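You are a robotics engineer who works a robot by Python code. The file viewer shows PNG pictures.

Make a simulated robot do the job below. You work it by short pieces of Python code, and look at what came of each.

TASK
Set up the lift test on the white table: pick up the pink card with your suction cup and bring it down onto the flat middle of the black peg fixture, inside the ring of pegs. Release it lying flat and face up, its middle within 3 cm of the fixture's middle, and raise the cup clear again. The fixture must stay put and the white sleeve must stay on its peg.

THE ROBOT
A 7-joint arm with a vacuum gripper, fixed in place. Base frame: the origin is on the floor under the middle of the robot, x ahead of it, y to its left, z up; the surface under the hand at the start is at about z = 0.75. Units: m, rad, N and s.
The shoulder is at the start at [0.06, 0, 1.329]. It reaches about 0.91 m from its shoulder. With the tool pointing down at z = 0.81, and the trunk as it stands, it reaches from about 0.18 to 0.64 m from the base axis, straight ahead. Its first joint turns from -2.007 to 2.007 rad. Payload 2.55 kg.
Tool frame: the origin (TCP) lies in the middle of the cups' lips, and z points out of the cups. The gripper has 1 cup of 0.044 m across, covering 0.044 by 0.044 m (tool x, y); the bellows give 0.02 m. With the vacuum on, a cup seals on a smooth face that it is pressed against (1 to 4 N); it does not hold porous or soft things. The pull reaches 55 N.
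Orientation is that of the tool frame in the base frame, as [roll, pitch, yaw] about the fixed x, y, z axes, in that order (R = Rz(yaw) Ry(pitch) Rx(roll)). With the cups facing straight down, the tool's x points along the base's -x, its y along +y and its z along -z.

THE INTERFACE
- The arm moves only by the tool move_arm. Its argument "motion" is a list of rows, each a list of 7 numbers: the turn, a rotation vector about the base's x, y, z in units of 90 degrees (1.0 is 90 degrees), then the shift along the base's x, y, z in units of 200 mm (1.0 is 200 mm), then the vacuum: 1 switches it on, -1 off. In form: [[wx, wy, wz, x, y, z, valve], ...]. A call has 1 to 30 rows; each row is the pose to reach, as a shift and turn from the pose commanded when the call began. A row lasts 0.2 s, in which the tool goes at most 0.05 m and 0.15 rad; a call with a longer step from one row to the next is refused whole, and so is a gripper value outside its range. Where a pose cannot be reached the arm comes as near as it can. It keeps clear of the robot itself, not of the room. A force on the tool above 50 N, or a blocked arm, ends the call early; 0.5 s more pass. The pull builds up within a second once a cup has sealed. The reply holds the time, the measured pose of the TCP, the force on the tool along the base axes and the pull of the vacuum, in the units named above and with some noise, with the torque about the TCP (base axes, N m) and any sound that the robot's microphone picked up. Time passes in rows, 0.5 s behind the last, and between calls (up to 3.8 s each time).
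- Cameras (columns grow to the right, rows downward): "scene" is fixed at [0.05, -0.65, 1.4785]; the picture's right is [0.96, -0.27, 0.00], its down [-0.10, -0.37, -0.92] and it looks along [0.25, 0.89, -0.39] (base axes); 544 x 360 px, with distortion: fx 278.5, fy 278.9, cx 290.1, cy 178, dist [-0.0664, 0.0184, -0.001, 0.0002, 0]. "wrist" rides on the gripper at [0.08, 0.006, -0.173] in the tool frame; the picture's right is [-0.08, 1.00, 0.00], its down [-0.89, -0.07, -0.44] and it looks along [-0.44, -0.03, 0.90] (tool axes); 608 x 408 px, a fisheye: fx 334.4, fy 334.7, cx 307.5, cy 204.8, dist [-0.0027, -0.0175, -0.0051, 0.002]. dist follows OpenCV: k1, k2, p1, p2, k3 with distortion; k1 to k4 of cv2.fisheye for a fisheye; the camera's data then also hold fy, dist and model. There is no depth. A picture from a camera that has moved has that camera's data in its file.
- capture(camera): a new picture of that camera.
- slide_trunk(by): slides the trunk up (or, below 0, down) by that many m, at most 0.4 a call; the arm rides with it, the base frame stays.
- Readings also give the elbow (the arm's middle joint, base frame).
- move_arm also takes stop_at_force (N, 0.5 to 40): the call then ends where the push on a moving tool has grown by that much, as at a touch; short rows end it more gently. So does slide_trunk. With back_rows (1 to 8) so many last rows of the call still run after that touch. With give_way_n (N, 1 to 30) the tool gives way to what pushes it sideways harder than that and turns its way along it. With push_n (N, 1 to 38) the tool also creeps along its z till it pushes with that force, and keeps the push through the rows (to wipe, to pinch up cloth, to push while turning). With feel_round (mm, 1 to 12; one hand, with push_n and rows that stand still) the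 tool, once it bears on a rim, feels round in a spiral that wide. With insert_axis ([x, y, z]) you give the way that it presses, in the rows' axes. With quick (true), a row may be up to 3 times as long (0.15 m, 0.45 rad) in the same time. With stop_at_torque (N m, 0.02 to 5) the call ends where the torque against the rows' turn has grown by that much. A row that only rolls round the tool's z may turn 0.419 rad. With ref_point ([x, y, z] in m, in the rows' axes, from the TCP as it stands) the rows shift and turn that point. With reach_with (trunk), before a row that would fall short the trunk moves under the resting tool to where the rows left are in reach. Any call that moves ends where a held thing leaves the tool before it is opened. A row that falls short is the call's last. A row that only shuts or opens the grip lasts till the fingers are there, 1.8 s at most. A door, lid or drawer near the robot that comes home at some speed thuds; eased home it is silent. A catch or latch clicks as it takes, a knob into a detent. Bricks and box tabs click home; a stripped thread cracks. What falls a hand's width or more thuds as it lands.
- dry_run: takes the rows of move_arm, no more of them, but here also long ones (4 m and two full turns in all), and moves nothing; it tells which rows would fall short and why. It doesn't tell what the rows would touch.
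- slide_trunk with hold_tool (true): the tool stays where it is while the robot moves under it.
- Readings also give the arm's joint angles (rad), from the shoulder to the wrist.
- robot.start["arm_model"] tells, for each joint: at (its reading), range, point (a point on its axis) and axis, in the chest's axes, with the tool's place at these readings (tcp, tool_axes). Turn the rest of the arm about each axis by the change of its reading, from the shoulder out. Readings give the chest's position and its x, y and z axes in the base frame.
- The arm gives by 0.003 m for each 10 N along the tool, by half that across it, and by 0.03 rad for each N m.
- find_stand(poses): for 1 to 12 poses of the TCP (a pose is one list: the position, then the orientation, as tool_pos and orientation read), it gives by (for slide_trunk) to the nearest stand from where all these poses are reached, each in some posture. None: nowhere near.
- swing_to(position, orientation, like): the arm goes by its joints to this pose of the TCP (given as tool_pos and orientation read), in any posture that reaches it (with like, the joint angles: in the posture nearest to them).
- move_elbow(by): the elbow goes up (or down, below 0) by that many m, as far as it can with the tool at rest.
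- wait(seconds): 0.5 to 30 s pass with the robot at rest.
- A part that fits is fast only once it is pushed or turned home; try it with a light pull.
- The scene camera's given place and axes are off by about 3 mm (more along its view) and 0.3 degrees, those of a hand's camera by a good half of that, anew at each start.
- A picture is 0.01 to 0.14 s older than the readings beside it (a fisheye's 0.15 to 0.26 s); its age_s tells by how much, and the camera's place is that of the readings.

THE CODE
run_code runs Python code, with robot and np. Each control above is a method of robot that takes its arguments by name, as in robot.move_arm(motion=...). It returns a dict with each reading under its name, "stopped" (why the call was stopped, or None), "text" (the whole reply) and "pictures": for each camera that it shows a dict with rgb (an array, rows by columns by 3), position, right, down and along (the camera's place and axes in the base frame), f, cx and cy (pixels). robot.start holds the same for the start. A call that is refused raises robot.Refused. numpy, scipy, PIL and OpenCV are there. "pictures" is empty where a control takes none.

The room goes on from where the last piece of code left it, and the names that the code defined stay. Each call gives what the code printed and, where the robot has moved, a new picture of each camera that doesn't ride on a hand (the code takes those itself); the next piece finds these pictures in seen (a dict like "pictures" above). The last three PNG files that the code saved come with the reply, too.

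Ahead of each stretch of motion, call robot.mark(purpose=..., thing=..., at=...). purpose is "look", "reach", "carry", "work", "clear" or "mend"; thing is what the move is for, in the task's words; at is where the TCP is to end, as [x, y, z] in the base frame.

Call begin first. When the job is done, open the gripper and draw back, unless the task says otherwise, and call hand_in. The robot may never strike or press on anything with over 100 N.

Request:
begin()

```text
The code runs in /workdir/runs/start0.
clock: 0.0
tool_pos: [0.4182, 0.2161, 0.9925]
orientation: [-3.14, 0.0, 3.141]
contact_force: [-0.3, 0.5, 0.4]
moment: [0.02, 0.02, -0.02]
pull: 0.0
joint angles: [-0.538, 0.44, 0.609, 1.541, 0.002, 0.552, 0.538]
elbow: [0.2492, 0.1108, 1.5163]
trunk travel left (down, up): [-0.881, 0.109]
chest position: [-0.0, 0.003, 1.3279]
chest axes: [[1.0, -0.0002, -0.0008], [0.0002, 1.0, -0.002], [0.0008, 0.002, 1.0]]
at 0 s; pictures: scene
```

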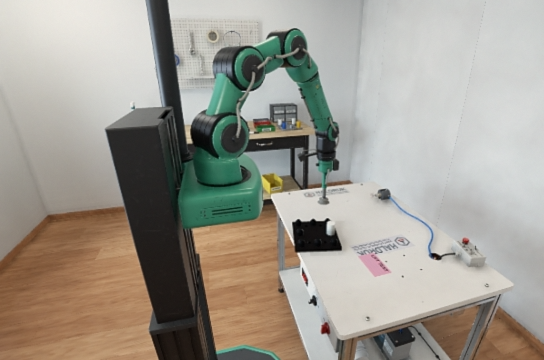

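```python
from PIL import Image
import cv2
print({k:v for k,v in robot.start.items() if k!='pictures'})
s=robot.capture(camera='scene'); w=robot.capture(camera='wrist')
S=s['pictures']['scene']; W=w['pictures']['wrist']
for P in (S,W): print({k:v for k,v in P.items() if k!='rgb'})
Image.fromarray(S['rgb']).crop((260,160,520,350)).resize((1300,950),Image.LANCZOS).save('s.png')
Image.fromarray(W['rgb']).resize((1216,816),Image.LANCZOS).save('w.png')
```

```text
{'stopped': None, 'text': 'clock: 0.0\ntool_pos: [0.4182, 0.2161, 0.9925]\norientation: [-3.14, 0.0, 3.141]\ncontact_force: [-0.3, 0.5, 0.4]\nmoment: [0.02, 0.02, -0.02]\npull: 0.0\njoint angles: [-0.538, 0.44, 0.609, 1.541, 0.002, 0.552, 0.538]\nelbow: [0.2492, 0.1108, 1.5163]\ntrunk travel left (down, up): [-0.881, 0.109]\nchest position: [-0.0, 0.003, 1.3279]\nchest axes: [[1.0, -0.0002, -0.0008], [0.0002, 1.0, -0.002], [0.0008, 0.002, 1.0]]', 'clock': 0.0, 'tool_pos': [0.4182, 0.2161, 0.9925], 'orientation': [-3.14, 0.0, 3.141], 'contact_force': [-0.3, 0.5, 0.4], 'moment': [0.02, 0.02, -0.02], 'pull': 0.0, 'joint angles': [-0.538, 0.44, 0.609, 1.541, 0.002, 0.552, 0.538], 'elbow': [0.2492, 0.1108, 1.5163], 'trunk travel left (down, up)': [-0.881, 0.109], 'chest position': [-0.0, 0.003, 1.3279], 'chest axes': [[1.0, -0.0002, -0.0008], [0.0002, 1.0, -0.002], [0.0008, 0.002, 1.0]], 'arm_model': {'at': [-0.53809, 0.44052, 0.60912, 1.5406, 0.00157, 0.55083, 0.53686], 'range': [[-1.95477, 1.95477], [-0.31416, 2.70526], [-0.45379, 1.65806], [0.03491, 2.56563], [-2.86234, 2.86234], [-2.00713, 0.95993], [-3.00197, 3.00197]], 'point': [[0.0591, -0.0024, -0.0997], [0.059, -0.0026, 0.0003], [0.1163, 0.0314, 0.1423], [0.2484, 0.1101, 0.1896], [0.3201, 0.153, 0.1223], [0.417, 0.2111, -0.0607], [0.417, 0.2113, -0.1307]], 'axis':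 [[0.0008, 0.002, -1.0], [-0.5125, 0.8587, 0.0013], [-0.5125, 0.8587, 0.0013], [-0.5125, 0.8587, 0.0013], [0.4504, 0.2701, -0.851], [-0.5113, 0.8594, 0.0021], [0.0008, 0.0029, -1.0]], 'slides': [False, False, False, False, False, False, False], 'tcp': [0.4172, 0.2119, -0.3337], 'tool_axes': [[-1.0, 0.0002, -0.0008], [0.0002, 1.0, 0.0029], [0.0008, 0.0029, -1.0]]}}
{'position': array([ 0.05  , -0.65  ,  1.4785]), 'right': array([ 0.9625, -0.2714,  0.    ]), 'down': array([-0.1046, -0.3709, -0.9228]), 'along': array([ 0.2504,  0.8881, -0.3854]), 'f': 278.5, 'cx': 290.1, 'cy': 178.0, 'fy': 278.9, 'dist': array([-0.0664,  0.0184, -0.001 ,  0.0002,  0.    ]), 'model': 'radial', 'age_s': 0.041}
{'position': array([0.3369, 0.222 , 1.1658]), 'right': array([ 7.850e-02,  9.969e-01, -2.000e-04]), 'down': array([ 0.8927, -0.0703,  0.4453]), 'along': array([ 0.4439, -0.0351, -0.8954]), 'f': 334.4, 'cx': 307.5, 'cy': 204.8, 'fy': 334.7, 'dist': array([-0.0027, -0.0175, -0.0051,  0.002 ]), 'model': 'fisheye', 'age_s': 0.215}
at 0 s; pictures: s.png, w.png
```

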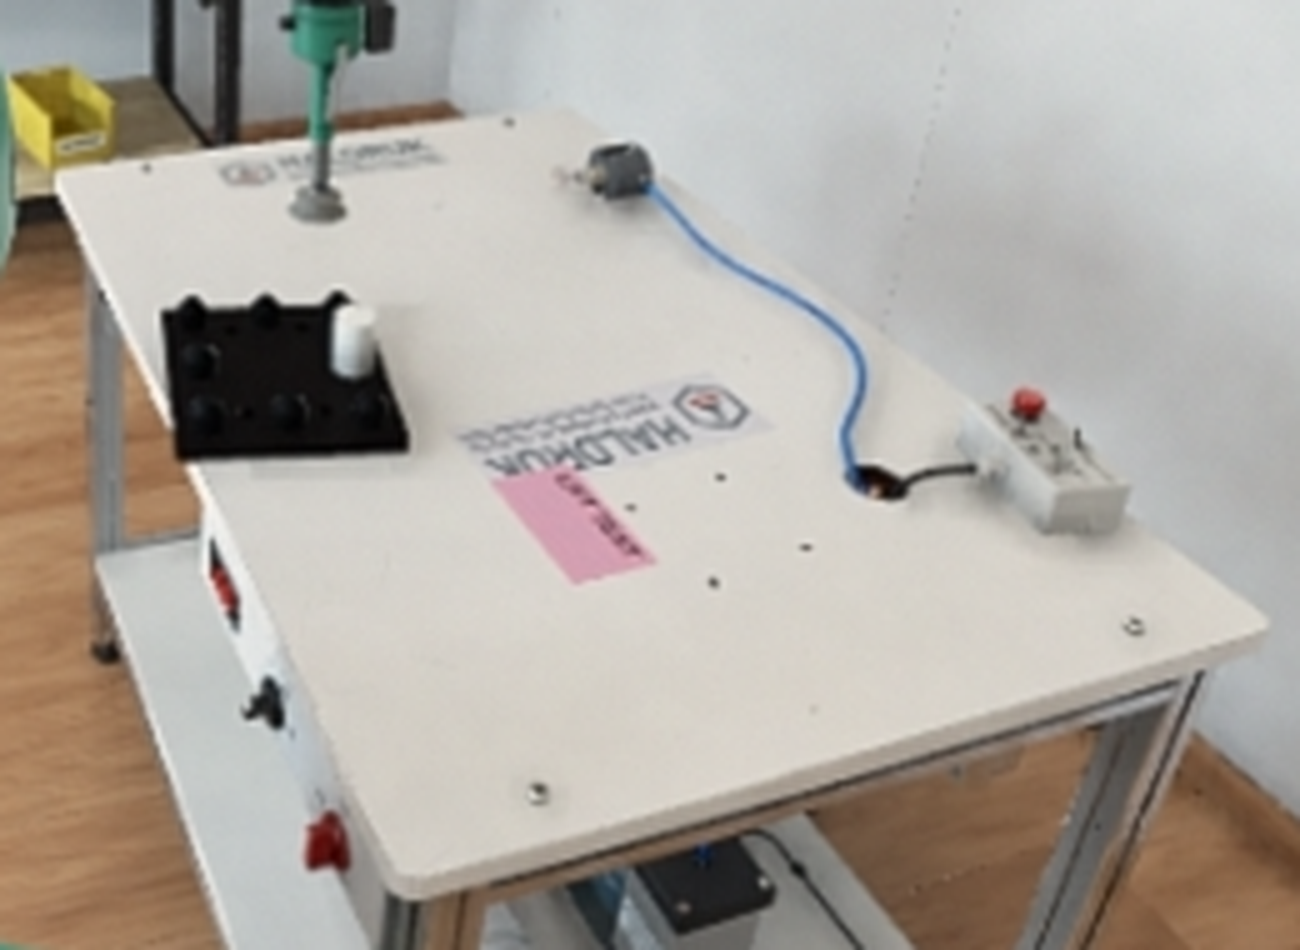

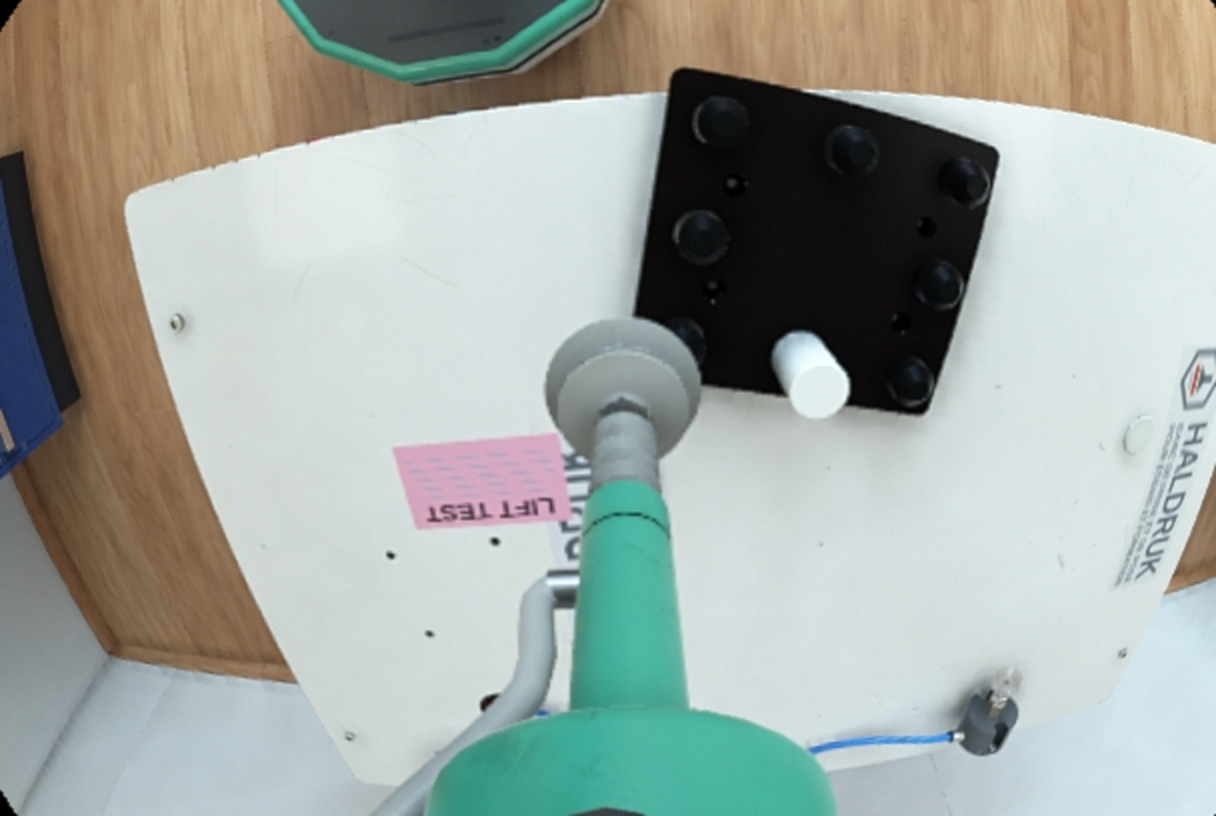

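```python
def avg(cam,n=6):
    Ps=[robot.capture(camera=cam)['pictures'][cam] for _ in range(n)]
    P=dict(Ps[-1]); P['rgb']=np.mean([p['rgb'].astype(float) for p in Ps],0)
    return P
S=avg('scene');W=avg('wrist')
def crop(P,box,k,name,g=1.0):
    a=(np.clip(P['rgb']/255.,0,1)**g*255).astype(np.uint8)
    im=Image.fromarray(a).crop(box); im=im.resize((im.width*k,im.height*k),Image.BICUBIC); im.save(name)
def ray(P,uv):
    K=np.array([[P['f'],0,P['cx']],[0,P['fy'],P['cy']],[0,0,1.]])
    p=np.array(uv,float).reshape(-1,1,2)
    if P['model']=='fisheye': n=cv2.fisheye.undistortPoints(p,K,np.array(P['dist'],float))
    else: n=cv2.undistortPoints(p,K,np.array(P['dist'],float))
    n=n.reshape(2)
    d=n[0]*P['right']+n[1]*P['down']+P['along']
    return np.array(P['position']),d/np.linalg.norm(d)
def onz(P,uv,z):
    o,d=ray(P,uv); return o+d*(z-o[2])/d[2]
def tri(*obs):
    A=np.zeros((3,3));b=np.zeros(3);R=[]
    for P,uv in obs:
        o,d=ray(P,uv);M=np.eye(3)-np.outer(d,d);A+=M;b+=M@o;R.append((o,M))
    x=np.linalg.solve(A,b)
    return x,[np.linalg.norm(M@(x-o)) for o,M in R]
def proj(P,X):
    X=np.array(X,float).reshape(-1,3)-P['position']
    c=np.stack([X@P['right'],X@P['down'],X@P['along']],1)
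    K=np.array([[P['f'],0,P['cx']],[0,P['fy'],P['cy']],[0,0,1.]])
    if P['model']=='fisheye': u,_=cv2.fisheye.projectPoints(c.reshape(-1,1,3),np.zeros(3),np.zeros(3),K,np.array(P['dist'],float))
    else: u,_=cv2.projectPoints(c,np.zeros(3),np.zeros(3),K,np.array(P['dist'],float))
    return u.reshape(-1,2)
crop(S,(285,205,405,290),10,'s.png',0.55)
crop(W,(300,20,520,225),5,'w.png',0.5)
crop(W,(180,200,300,285),10,'w2.png',1)
```

```text
at 0 s; pictures: s.png, w.png, w2.png
```

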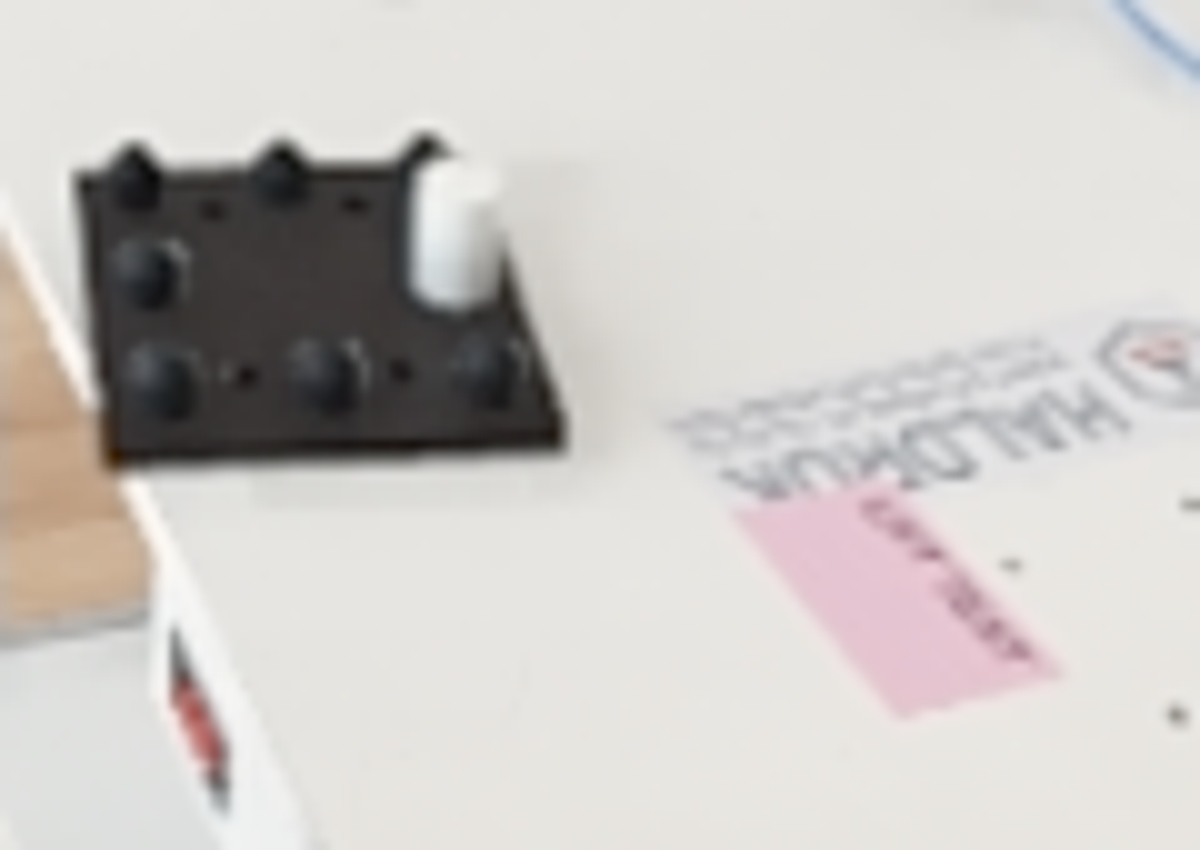

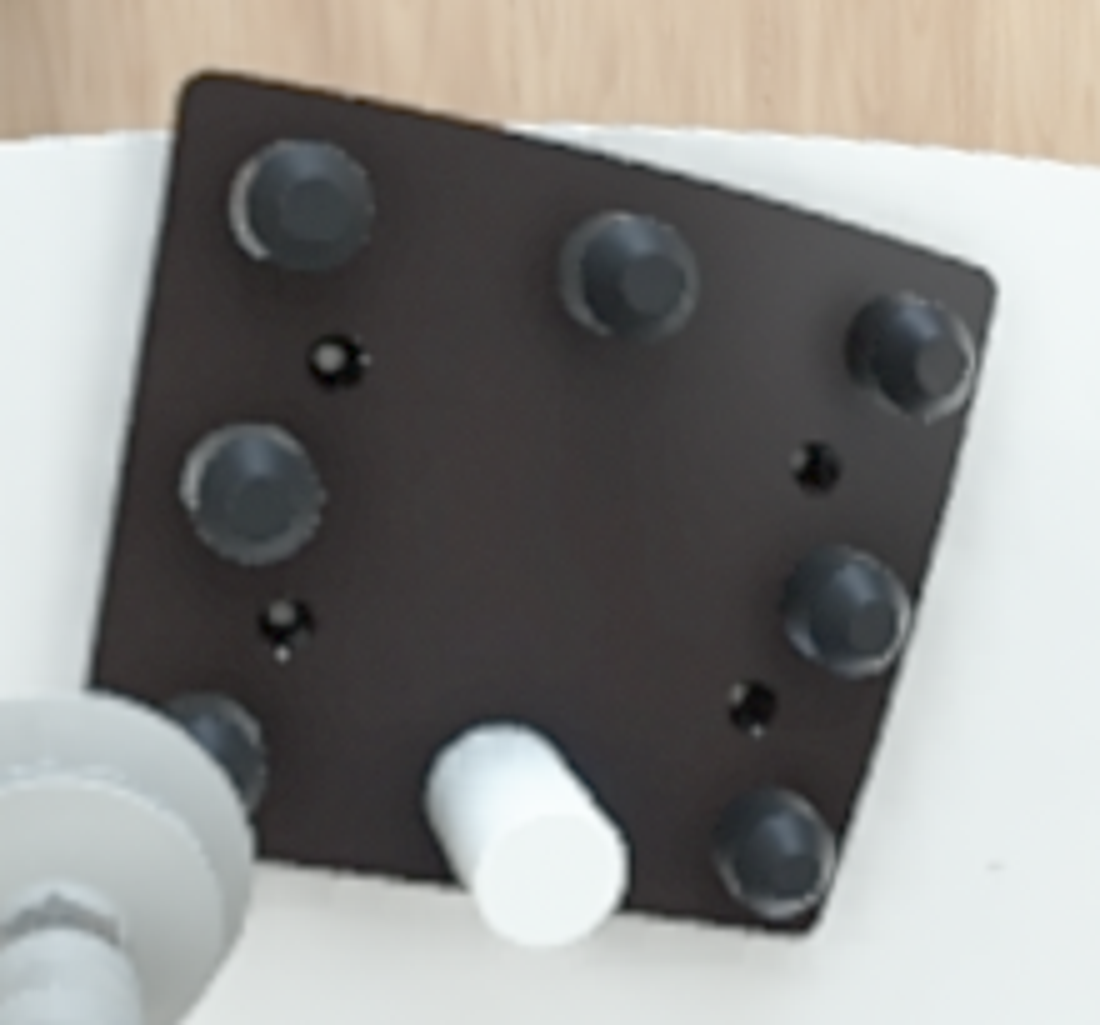

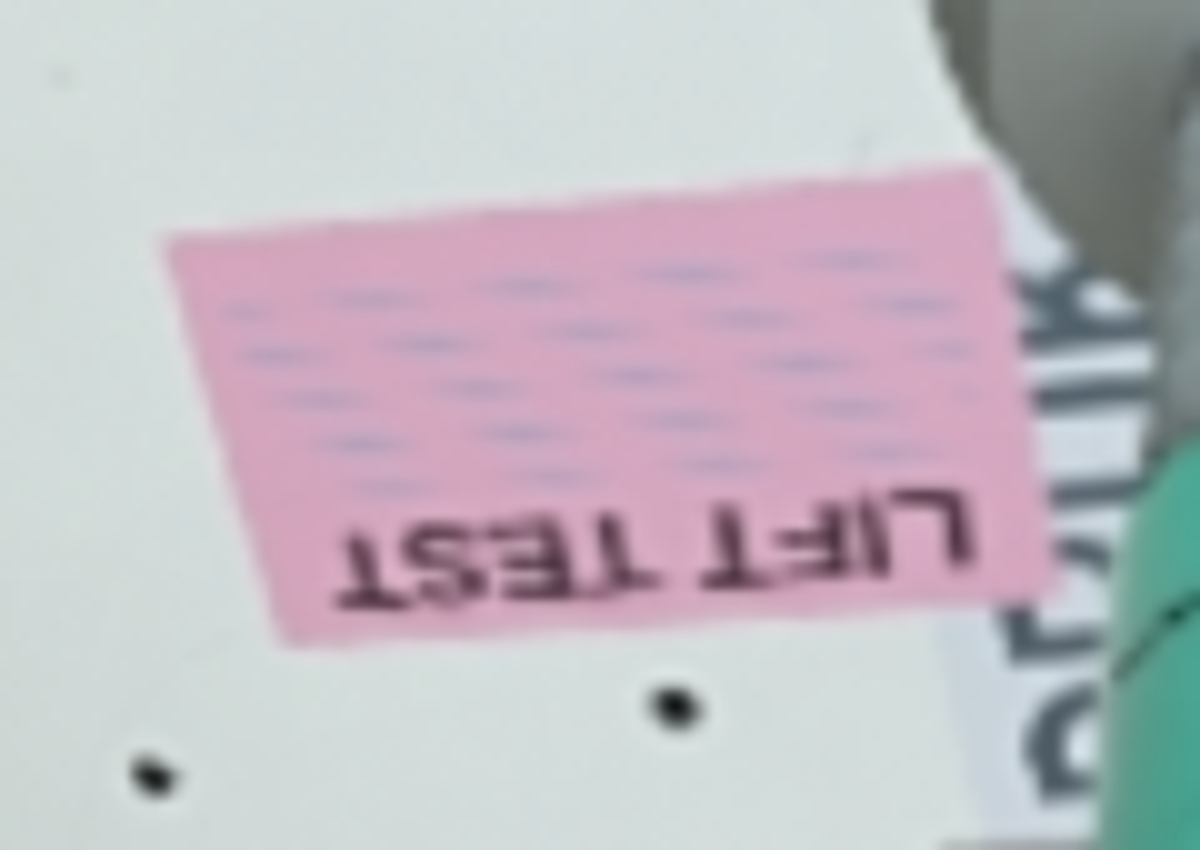

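```python
np.set_printoptions(precision=4,suppress=True)
def c(box,k): return lambda x,y:(box[0]+x/k-.5,box[1]+y/k-.5)
s_=c((285,205),10); w_=c((300,20),5); w2=c((180,200),10)
card=[]
for a,b in [((730,513),(988,162)),((893,480),(1064,595)),((1068,675),(283,651)),((899,722),(160,236))]:
    x,e=tri((S,s_(*a)),(W,w2(*b)));card.append(x);print('card',x,np.array(e),onz(W,w2(*b),.75),onz(S,s_(*a),.75))
card=np.array(card);print(card.mean(0),[np.linalg.norm(card[i]-card[i-1]) for i in range(4)])
for a,b in [((1012,565),(676,707)),((1177,714),(153,777))]:
    print('hole',*tri((S,s_(*a)),(W,w2(*b))))
for n,a,b in [('h1',(243,376),(337,361)),('h2',(401,370),(286,624)),('h3',(211,209),(816,467)),('h4',(355,204),(752,705)),
  ('c1',(103,440),(183,62)),('c2',(73,175),(1003,272)),('sleeve top',(459,177),(551,877)),
  ('p1',(158,358),(310,207)),('p2',(323,352),(255,497)),('p3',(143,250),(650,283)),('p4',(134,150),(938,367)),('p5',(283,145),(868,625)),('p6',(427,138),(788,868))]:
    print(n,*tri((S,s_(*a)),(W,w_(*b))))
```

```text
card [0.5628 0.162  0.7466] [0.0036 0.0036] [0.557  0.1631 0.75  ] [0.5648 0.1597 0.75  ]
card [0.641  0.1642 0.744 ] [0.0034 0.0034] [0.6325 0.1656 0.75  ] [0.6405 0.1596 0.75  ]
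card [0.6409 0.037  0.7477] [0.002 0.002] [0.6368 0.0387 0.75  ] [0.6417 0.0359 0.75  ]
card [0.5656 0.0346 0.7463] [0.003 0.003] [0.5603 0.0372 0.75  ] [0.5666 0.0323 0.75  ]
[0.6026 0.0995 0.7462] [np.float64(0.12740029658445579), np.float64(0.07829021448784193), np.float64(0.1273093168019199), np.float64(0.07543061351639009)]
hole [0.6568 0.0998 0.7464] [np.float64(0.002854500977527092), np.float64(0.0028545009775269364)]
hole [0.6674 0.0065 0.7473] [np.float64(0.002605397896537015), np.float64(0.0026053978965372795)]
h1 [0.3944 0.2883 0.763 ] [np.float64(0.003726615117000785), np.float64(0.003726615117000729)]
h2 [0.4614 0.2738 0.7619] [np.float64(0.004110352885273162), np.float64(0.0041103528852733)]
h3 [0.4228 0.4158 0.7649] [np.float64(0.0037735147649482015), np.float64(0.0037735147649482163)]
h4 [0.4898 0.4023 0.7631] [np.float64(0.004532662950830467), np.float64(0.004532662950830253)]
c1 [0.3208 0.2547 0.7695] [np.float64(0.004305643586028316), np.float64(0.004305643586028299)]
c2 [0.3698 0.474  0.7594] [np.float64(0.00560175000514039), np.float64(0.005601750005140474)]
sleeve top [0.51   0.3299 0.8172] [np.float64(0.003498601216888624), np.float64(0.0034986012168887262)]
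p1 [0.3543 0.2802 0.786 ] [np.float64(0.0025035843562394343), np.float64(0.00250358435623967)]
p2 [0.4219 0.2645 0.7858] [np.float64(0.003083884330513835), np.float64(0.003083884330513675)]
p3 [0.3726 0.3604 0.7861] [np.float64(0.002628364395919114), np.float64(0.0026283643959189563)]
p4 [0.3911 0.4369 0.7907] [np.float64(0.0035409967361423413), np.float64(0.003540996736142339)]
p5 [0.4595 0.4219 0.7897] [np.float64(0.004593727167922895), np.float64(0.00459372716792297)]
p6 [0.5265 0.4057 0.7906] [np.float64(0.0048078796503756354), np.float64(0.004807879650375579)]
at 0 s; pictures: none, as the robot has not moved
```

```python
def ortho(P,cx,cy,z,half=0.14,n=1120,g=0.5,name='o.png',ang=0):
    # picture: right = +y', down = +x'
    t=(np.arange(n)+.5)/n*2*half-half
    Y,X=np.meshgrid(t,t)
    ca,sa=np.cos(ang),np.sin(ang)
    pts=np.stack([cx+ca*X-sa*Y,cy+sa*X+ca*Y,np.full_like(X,z)],-1).reshape(-1,3)
    u=proj(P,pts).reshape(n,n,2).astype(np.float32)
    a=cv2.remap(P['rgb'].astype(np.float32),u[...,0],u[...,1],cv2.INTER_CUBIC)
    im=(np.clip(a/255,0,1)**g*255).astype(np.uint8)
    if name: Image.fromarray(im).save(name)
    return a
W=avg('wrist',16); S=avg('scene',16)
a=ortho(W,0.4385,0.345,0.765,ang=np.radians(-12.3),name=None)
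Image.fromarray((np.clip(a/70,0,1)**.7*255).astype(np.uint8)).save('o.png')
def crop2(P,box,k,name,m=70):
    a=(np.clip(P['rgb']/m,0,1)**.7*255).astype(np.uint8)
    im=Image.fromarray(a).crop(box); im.resize((im.width*k,im.height*k),Image.BICUBIC).save(name)
crop2(S,(288,212,348,257),20,'s.png',90)
print(robot.capture(camera='wrist')['text'])
```

```text
taken
at 0 s; pictures: o.png, s.png
```

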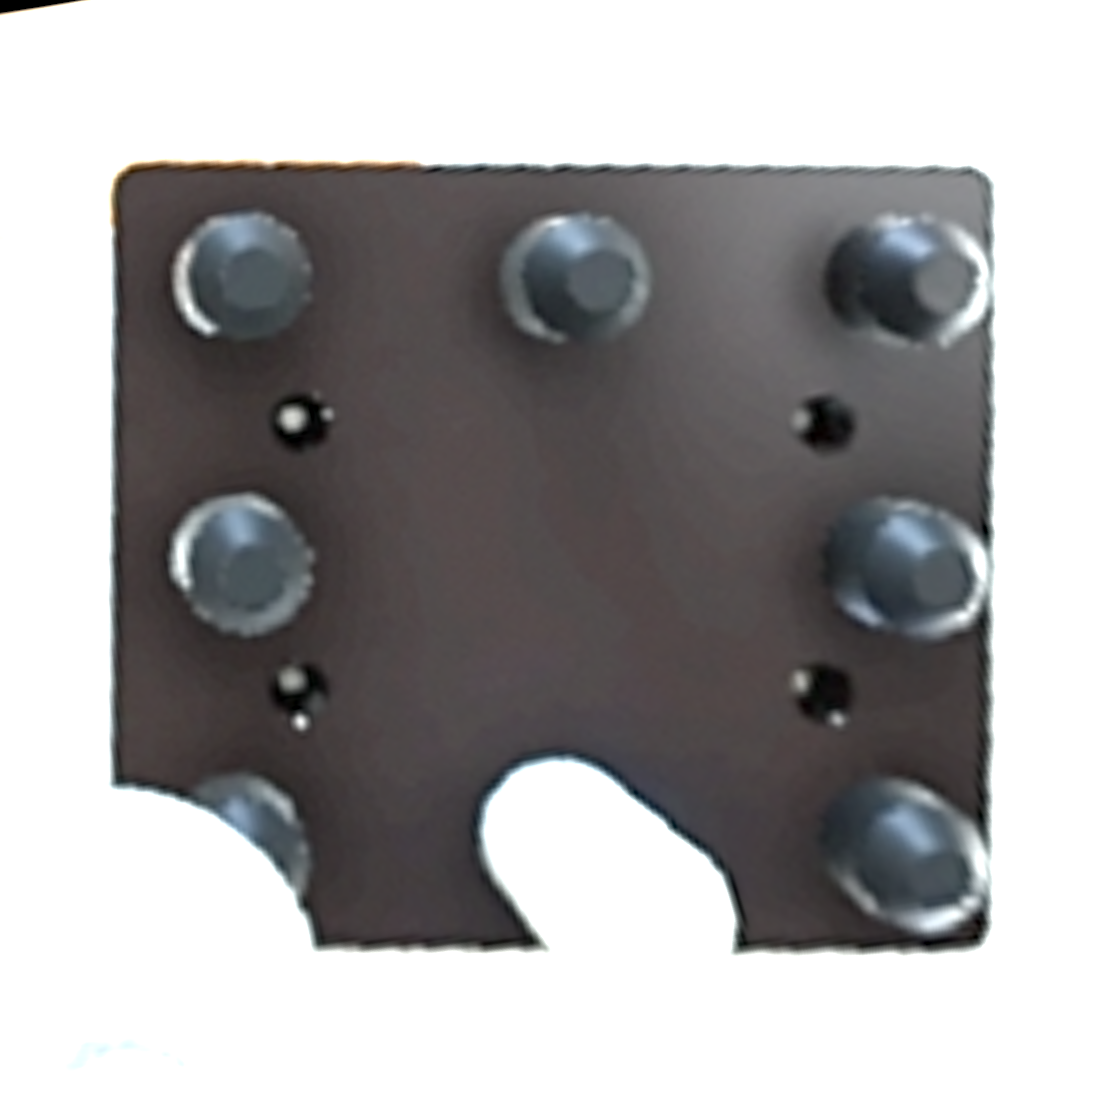

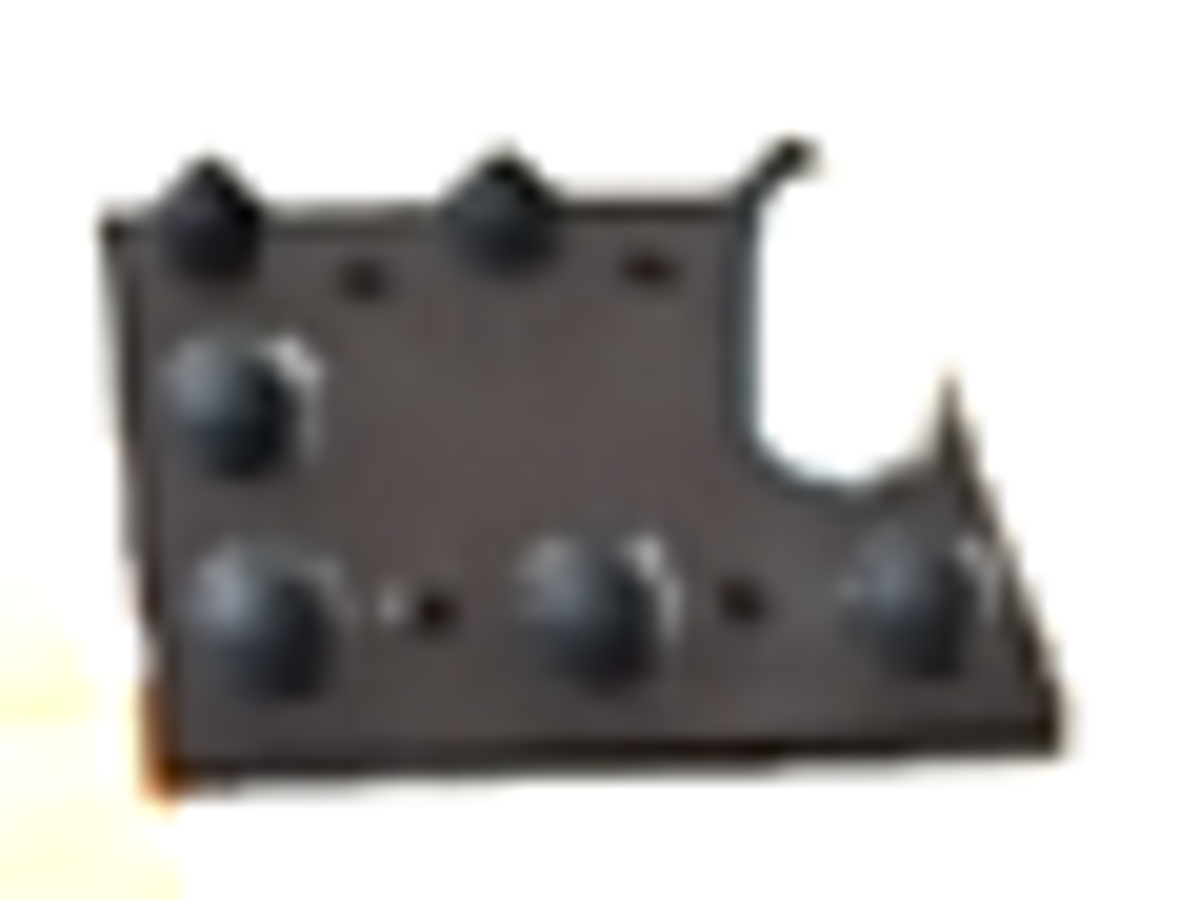

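```python
from scipy.spatial.transform import Rotation as Rot
W0=W; S0=S; r0=robot.start
cmd=np.array([0.4182,0.2161,0.9925]); yaw=0.0
def rows_to(d,dyaw,valve,n):
    t=np.arange(1,n+1)/n; s=t*t*(3-2*t)
    return [[0,0,float(dyaw*k/90),*map(float,np.array(d)*k/0.2),valve] for k in s]
print(robot.dry_run(motion=[[0,0,1/90,*((np.array([0.6,0.1,0.742])-cmd)/.2),-1],[0,0,-12.5/90,*((np.array([0.438,0.343,0.87])-cmd)/.2),-1],[0,0,-12.5/90,*((np.array([0.438,0.343,0.755])-cmd)/.2),-1]])['text'])
tgt=np.array([0.598,0.100,0.80])
rows=rows_to(tgt-cmd,1.0,-1,10)
d=robot.dry_run(motion=rows);print(d)
```

```text
every row is in reach
{'stopped': None, 'text': 'every row is in reach', 'every row is in reach': '', 'pictures': {}}
at 0 s; pictures: scene
```

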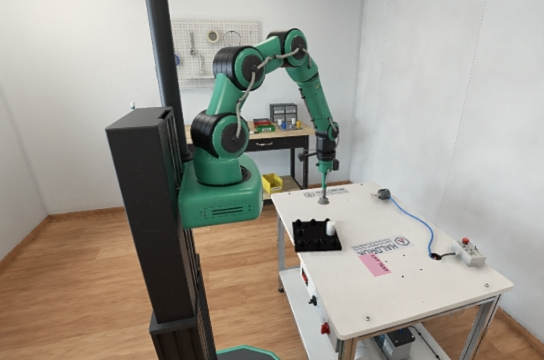

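```python
robot.mark(purpose='reach',thing='pink card',at=[0.6,0.1,0.748])
r=robot.move_arm(motion=rows); cmd=tgt.copy(); yaw=1.0
print(r['text']); r1=r
W1=avg('wrist',12); S1=avg('scene',12)
print({k:v for k,v in W1.items() if k!='rgb'})
crop(W1,(0,0,608,408),2,'w.png')
```

```text
clock: 3.0
tool_pos: [0.5978, 0.0997, 0.8003]
orientation: [-3.141, -0.001, -3.125]
contact_force: [-0.1, -0.1, 0.4]
moment: [0.0, -0.01, 0.01]
pull: 0.0
joint angles: [-0.18, 1.466, 0.284, 0.642, -0.002, 0.75, 0.164]
elbow: [0.3578, 0.0561, 1.2845]
joints allow a turn about the tool's z of: [2.793, -3.142]
trunk travel left (down, up): [-0.881, 0.109]
chest position: [0.0022, 0.0022, 1.3284]
chest axes: [[1.0, 0.0, -0.0017], [0.0, 1.0, -0.0015], [0.0017, 0.0015, 1.0]]
{'position': array([0.5179, 0.1042, 0.9729]), 'right': array([ 0.0623,  0.9981, -0.0025]), 'down': array([ 0.8946, -0.0548,  0.4435]), 'along': array([ 0.4425, -0.0299, -0.8963]), 'f': 334.4, 'cx': 307.5, 'cy': 204.8, 'fy': 334.7, 'dist': array([-0.0027, -0.0175, -0.0051,  0.002 ]), 'model': 'fisheye', 'age_s': 0.196}
at 3 s; pictures: scene, w.png
```

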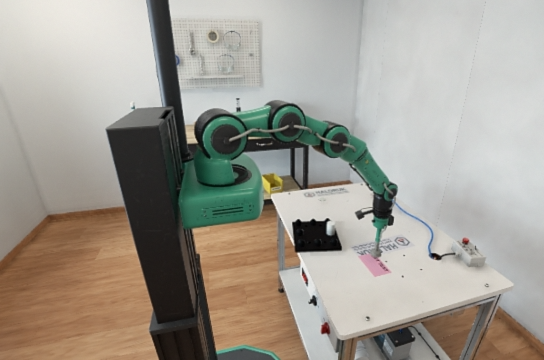

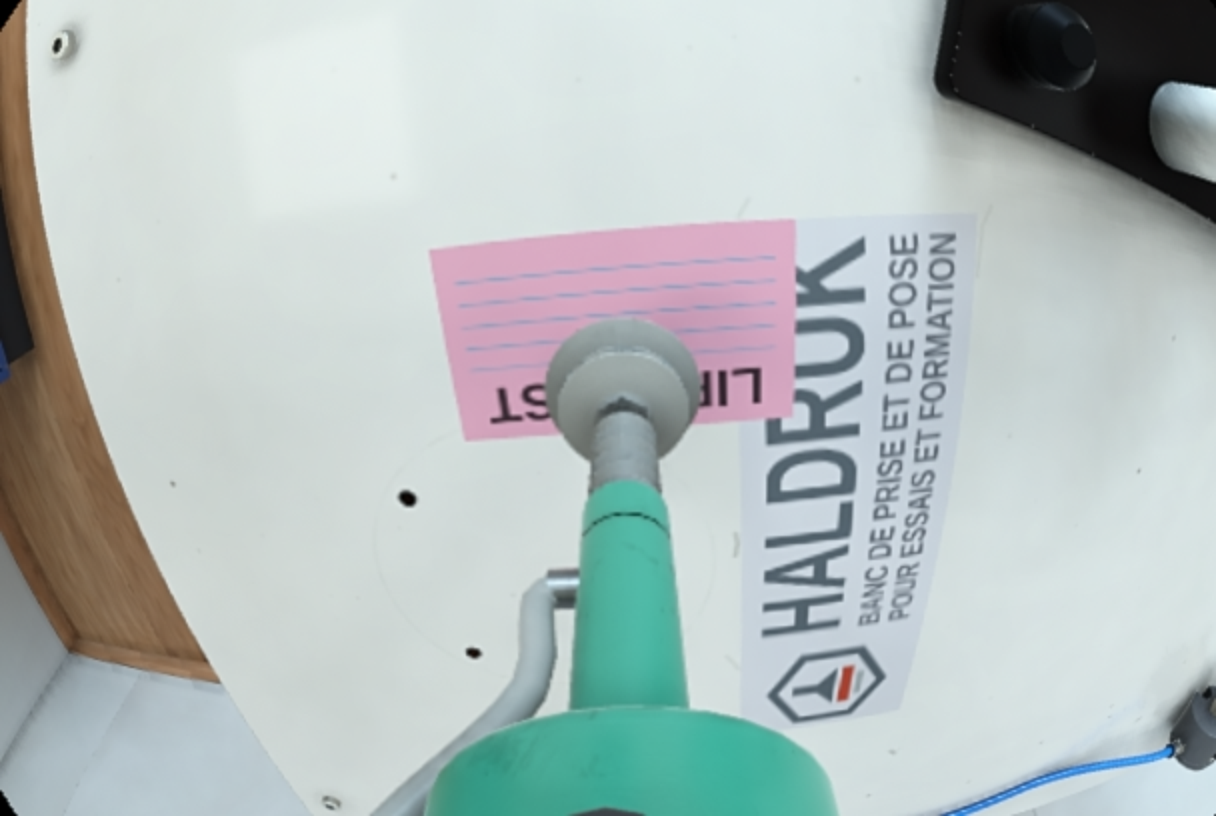

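```python
from scipy.ndimage import map_coordinates
from scipy.optimize import least_squares
f2=c((0,0),2)
cw=[f2(796,219),f2(793,416),f2(465,441),f2(429,250)]
c0=[w2(988,162),w2(1064,595),w2(283,651),w2(160,236)]
for a,b in zip(cw,c0): print(tri((W1,a),(W0,b)),onz(W1,a,.75))
print(np.mean([onz(W1,a,.75) for a in cw],0))
print('hole',tri((W1,f2(407,498)),(W0,w2(153,777))))
a=ortho(W1,0.5978,0.0997,0.8003,half=0.04,n=800,g=1,name=None)
im=np.clip(a,0,255).astype(np.uint8).copy(); cv2.circle(im,(400,400),220,(255,0,0),1); Image.fromarray(im).save('o.png')
crop2(W1,(460,0,608,110),8,'w.png',70)
```

```text
(array([0.5591, 0.163 , 0.747 ]), [np.float64(0.0005636297202342555), np.float64(0.0005636297202339527)]) [0.5589 0.1626 0.75  ]
(array([0.6362, 0.1651, 0.7456]), [np.float64(0.00045816998910403785), np.float64(0.00045816998910402207)]) [0.6344 0.1641 0.75  ]
(array([0.6407, 0.036 , 0.7444]), [np.float64(0.0002382325501984466), np.float64(0.0002382325501983222)]) [0.6375 0.0375 0.75  ]
(array([0.5632, 0.0344, 0.7444]), [np.float64(0.0002944990654191014), np.float64(0.0002944990654189938)]) [0.562  0.0359 0.75  ]
[0.5982 0.1    0.75  ]
hole (array([0.6697, 0.0034, 0.7399]), [np.float64(0.0002530063118070913), np.float64(0.00025300631180704135)])
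at 3 s; pictures: o.png, w.png
```

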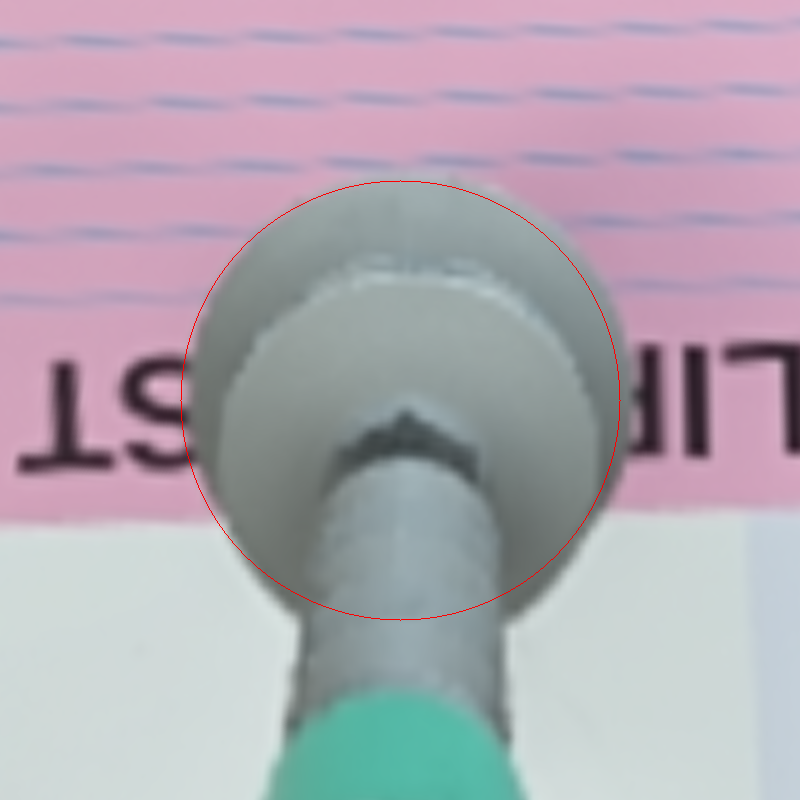

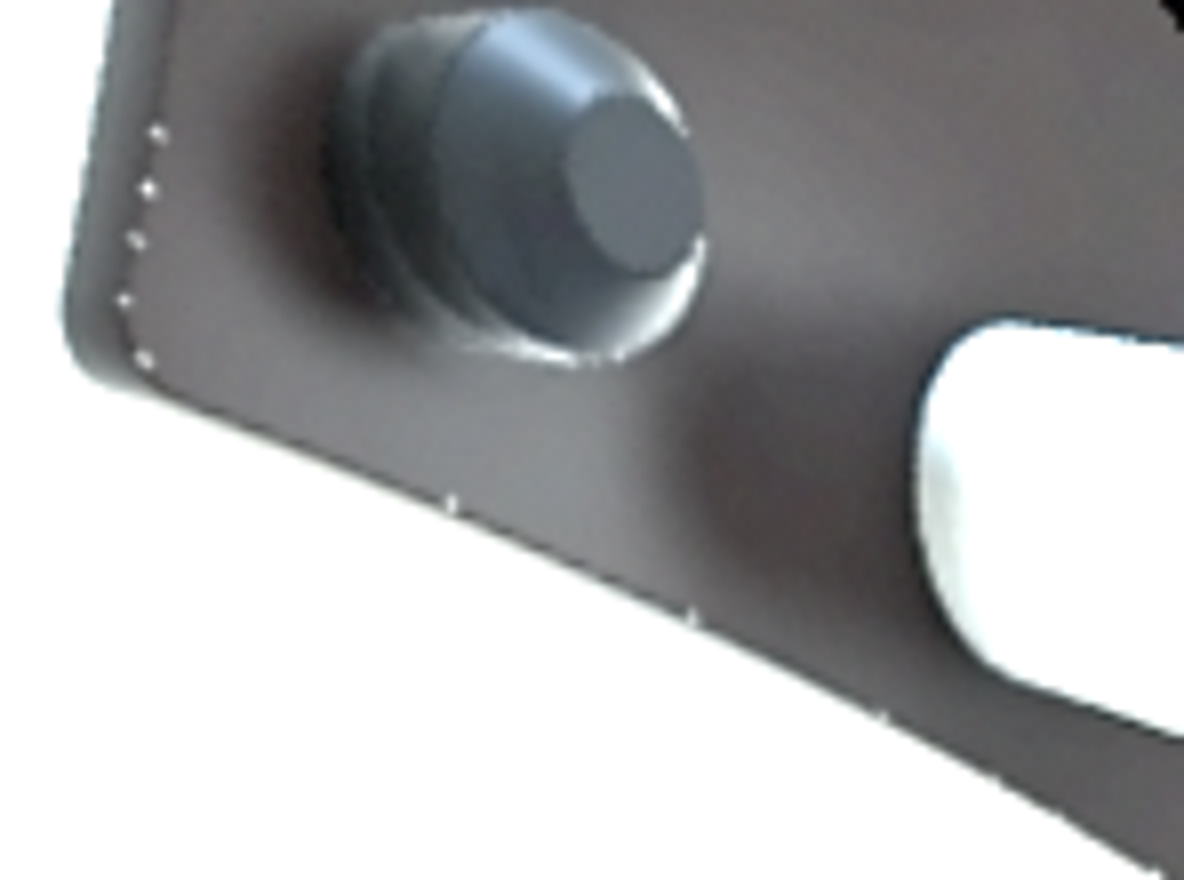

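```python
robot.mark(purpose='reach',thing='pink card',at=[0.5985,0.0995,0.747])
dxy=np.array([0.0005,-0.0005])
rows=[[0,0,0,*(dxy*min(1,(i+1)/4)/.2),-0.005*(i+1)/.2,(1 if i>=7 else -1)] for i in range(13)]
r=robot.move_arm(motion=rows,stop_at_force=3.0); print(r['text']); r2=r
W2=avg('wrist',8)
crop(W2,(0,0,608,408),2,'w.png')
```

```text
clock: 6.0
tool_pos: [0.5983, 0.0984, 0.7505]
orientation: [3.142, 0.002, -3.125]
contact_force: [-0.4, 0.3, 0.0]
moment: [0.05, 0.02, -0.02]
pull: 7.9
joint angles: [-0.18, 1.763, 0.129, 0.435, 0.002, 0.812, 0.161]
elbow: [0.3462, 0.0503, 1.2156]
joints allow a turn about the tool's z of: [2.793, -3.142]
trunk travel left (down, up): [-0.881, 0.109]
chest position: [0.0007, 0.0027, 1.3276]
chest axes: [[1.0, -0.0001, -0.0011], [0.0001, 1.0, -0.0014], [0.0011, 0.0014, 1.0]]
stopped in row 12: the force on the tool changed by as much as was asked; the commanded pose now lies on the row's line, as far along as the tool got
at 6 s; pictures: scene, w.png
```

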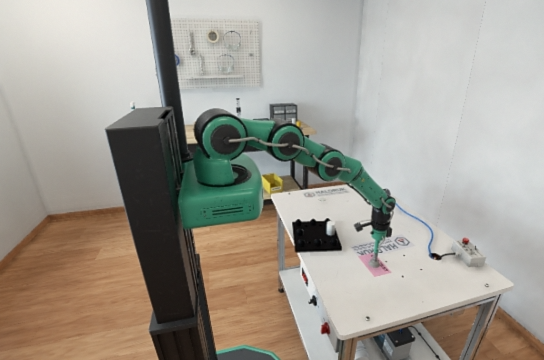

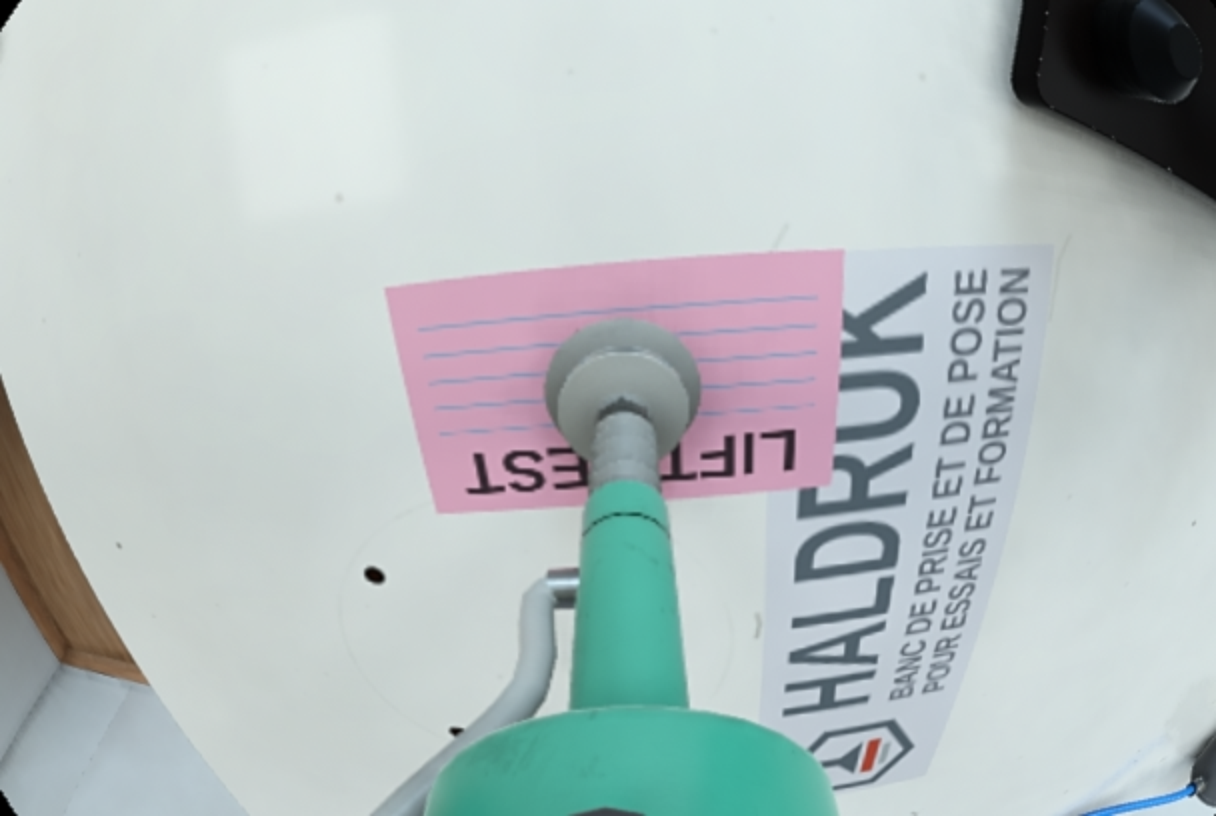

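```python
def card_fit(P,r,init=(0,0,0,0.038,0.0635),z=None):
    # fits a rectangle to the pink edges in the plane of the lips (tool frame) or on a level z
    T=np.array(r['tool_pos']);R=Rot.from_euler('xyz',r['orientation']).as_matrix()
    ex,ey=-R[:,0],R[:,1]
    if z is not None:
        T=np.array([T[0],T[1],z]);ex=ex*[1,1,0];ey=ey*[1,1,0]
    rgb=P['rgb'];x0,y0,th,hx,hy=init
    out=[]
    for ax,sg in((0,-1),(0,1),(1,-1),(1,1)):
        for t in np.linspace(-.85,.85,30):
            if ax==0 and sg==1 and abs(t)<.3: continue
            s=np.linspace(-.0035,.0035,71)
            X=x0+(sg*(hx+s) if ax==0 else t*hx+0*s);Y=y0+(t*hy+0*s if ax==0 else sg*(hy+s))
            u=proj(P,T+X[:,None]*ex+Y[:,None]*ey)
            v=map_coordinates(rgb@[.3,.59,.11],[u[:,1],u[:,0]],order=1)
            a,b=v[:8].mean(),v[-8:].mean();q=(v-a)/(b-a)
            i=np.where((q[:-1]<.5)&(q[1:]>=.5))[0]
            if len(i)!=1: continue
            i=i[0];k=(.5-q[i])/(q[i+1]-q[i])
            out.append((ax,sg,X[i]+k*(X[i+1]-X[i]),Y[i]+k*(Y[i+1]-Y[i])))
    o=np.array(out)
    def res(p):
        dx,dy=o[:,2]-p[0],o[:,3]-p[1];a=np.cos(p[2])*dx+np.sin(p[2])*dy;b=-np.sin(p[2])*dx+np.cos(p[2])*dy
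        return np.where(o[:,0]==0,a*o[:,1]-p[3],b*o[:,1]-p[4])
    f=least_squares(res,init,loss='soft_l1',f_scale=.0002)
    return f.x,np.std(f.fun),len(o)
print(card_fit(W2,r2))
from scipy.interpolate import BPoly
cmd=np.array([0.5985,0.0995,0.7505])
tgt=np.array([0.4375,0.3425,0.845])
ctrl=np.array([cmd,cmd+[0,0,.12],[0.53,0.16,0.89],[0.4375,0.30,0.88],tgt])
B=BPoly(ctrl[:,None,:],[0,1]);n=16;t=np.arange(1,n+1)/n;s=t*t*(3-2*t)
pts=B(s);ys=np.clip((s-.1)/.9,0,1)*(-13.5)
rows=[[0,0,float(y/90),*map(float,(p-cmd)/.2),1] for p,y in zip(pts,ys)]
print(pts,np.linalg.norm(np.diff(pts,axis=0),axis=1).max())
robot.mark(purpose='carry',thing='pink card',at=[0.4375,0.3425,0.765])
r=robot.move_arm(motion=rows);print(r['text']);r3=r;cmd=tgt.copy();yaw=-12.5
W3=avg('wrist',16);S3=avg('scene',8)
crop(W3,(0,0,608,408),2,'w.png',.6)
print(card_fit(W3,r3))
```

```text
(array([-0.0011,  0.0028,  0.0042,  0.0376,  0.0633]), np.float64(9.288606642632026e-05), 110)
[[0.5984 0.0995 0.7558]
 [0.5978 0.1002 0.77  ]
 [0.5951 0.1026 0.7899]
 [0.5892 0.1085 0.8118]
 [0.5788 0.1194 0.8327]
 [0.5637 0.1363 0.8503]
 [0.5445 0.1593 0.8633]
 [0.5225 0.1875 0.8711]
 [0.4999 0.2189 0.8741]
 [0.479  0.2506 0.873 ]
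 [0.4617 0.2799 0.869 ]
 [0.4493 0.3042 0.8631]
 [0.4419 0.3224 0.8566]
 [0.4385 0.3342 0.8507]
 [0.4376 0.3405 0.8466]
 [0.4375 0.3425 0.845 ]] 0.038746079430488
clock: 9.7
tool_pos: [0.4369, 0.3421, 0.844]
orientation: [-3.141, -0.001, 2.92]
contact_force: [0.1, -0.3, 0.6]
moment: [0.0, 0.01, -0.02]
pull: 7.6
joint angles: [-0.733, 1.122, 0.469, 0.944, 0.005, 0.607, 0.951]
elbow: [0.2798, 0.2001, 1.358]
joints allow a turn about the tool's z of: [1.92, -3.84]
trunk travel left (down, up): [-0.881, 0.109]
chest position: [0.0007, 0.0026, 1.3284]
chest axes: [[1.0, 0.0, -0.0005], [0.0, 1.0, -0.0022], [0.0005, 0.0022, 1.0]]
(array([-0.0003,  0.002 ,  0.0071,  0.0383,  0.0637]), np.float64(0.000100142309595923), 110)
at 10 s; pictures: scene, w.png
```

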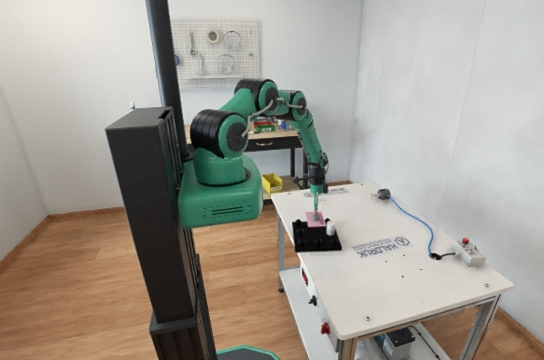

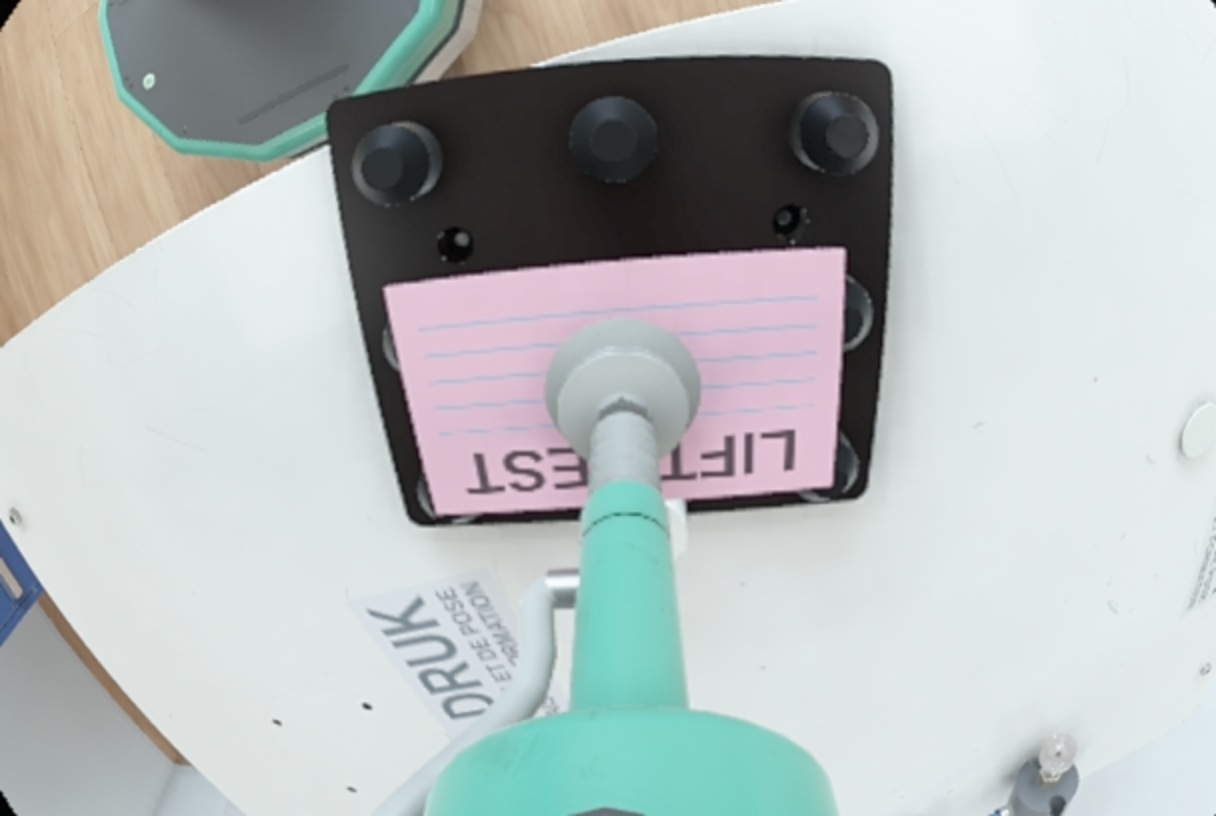

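```python
def o2(P,z,name,cx=0.4385,cy=0.345,ang=-12.5,half=.12,n=1440,m=70):
    a=ortho(P,cx,cy,z,half=half,n=n,ang=np.radians(ang),name=None)
    Image.fromarray((np.clip(a/m,0,1)**.7*255).astype(np.uint8)).save(name); return a
o2(W3,0.782,'o3.png'); o2(W0,0.782,'o0.png')
crop2(W2,(490,0,608,90),10,'w.png',70)
```

```text
at 10 s; pictures: o3.png, o0.png, w.png
```

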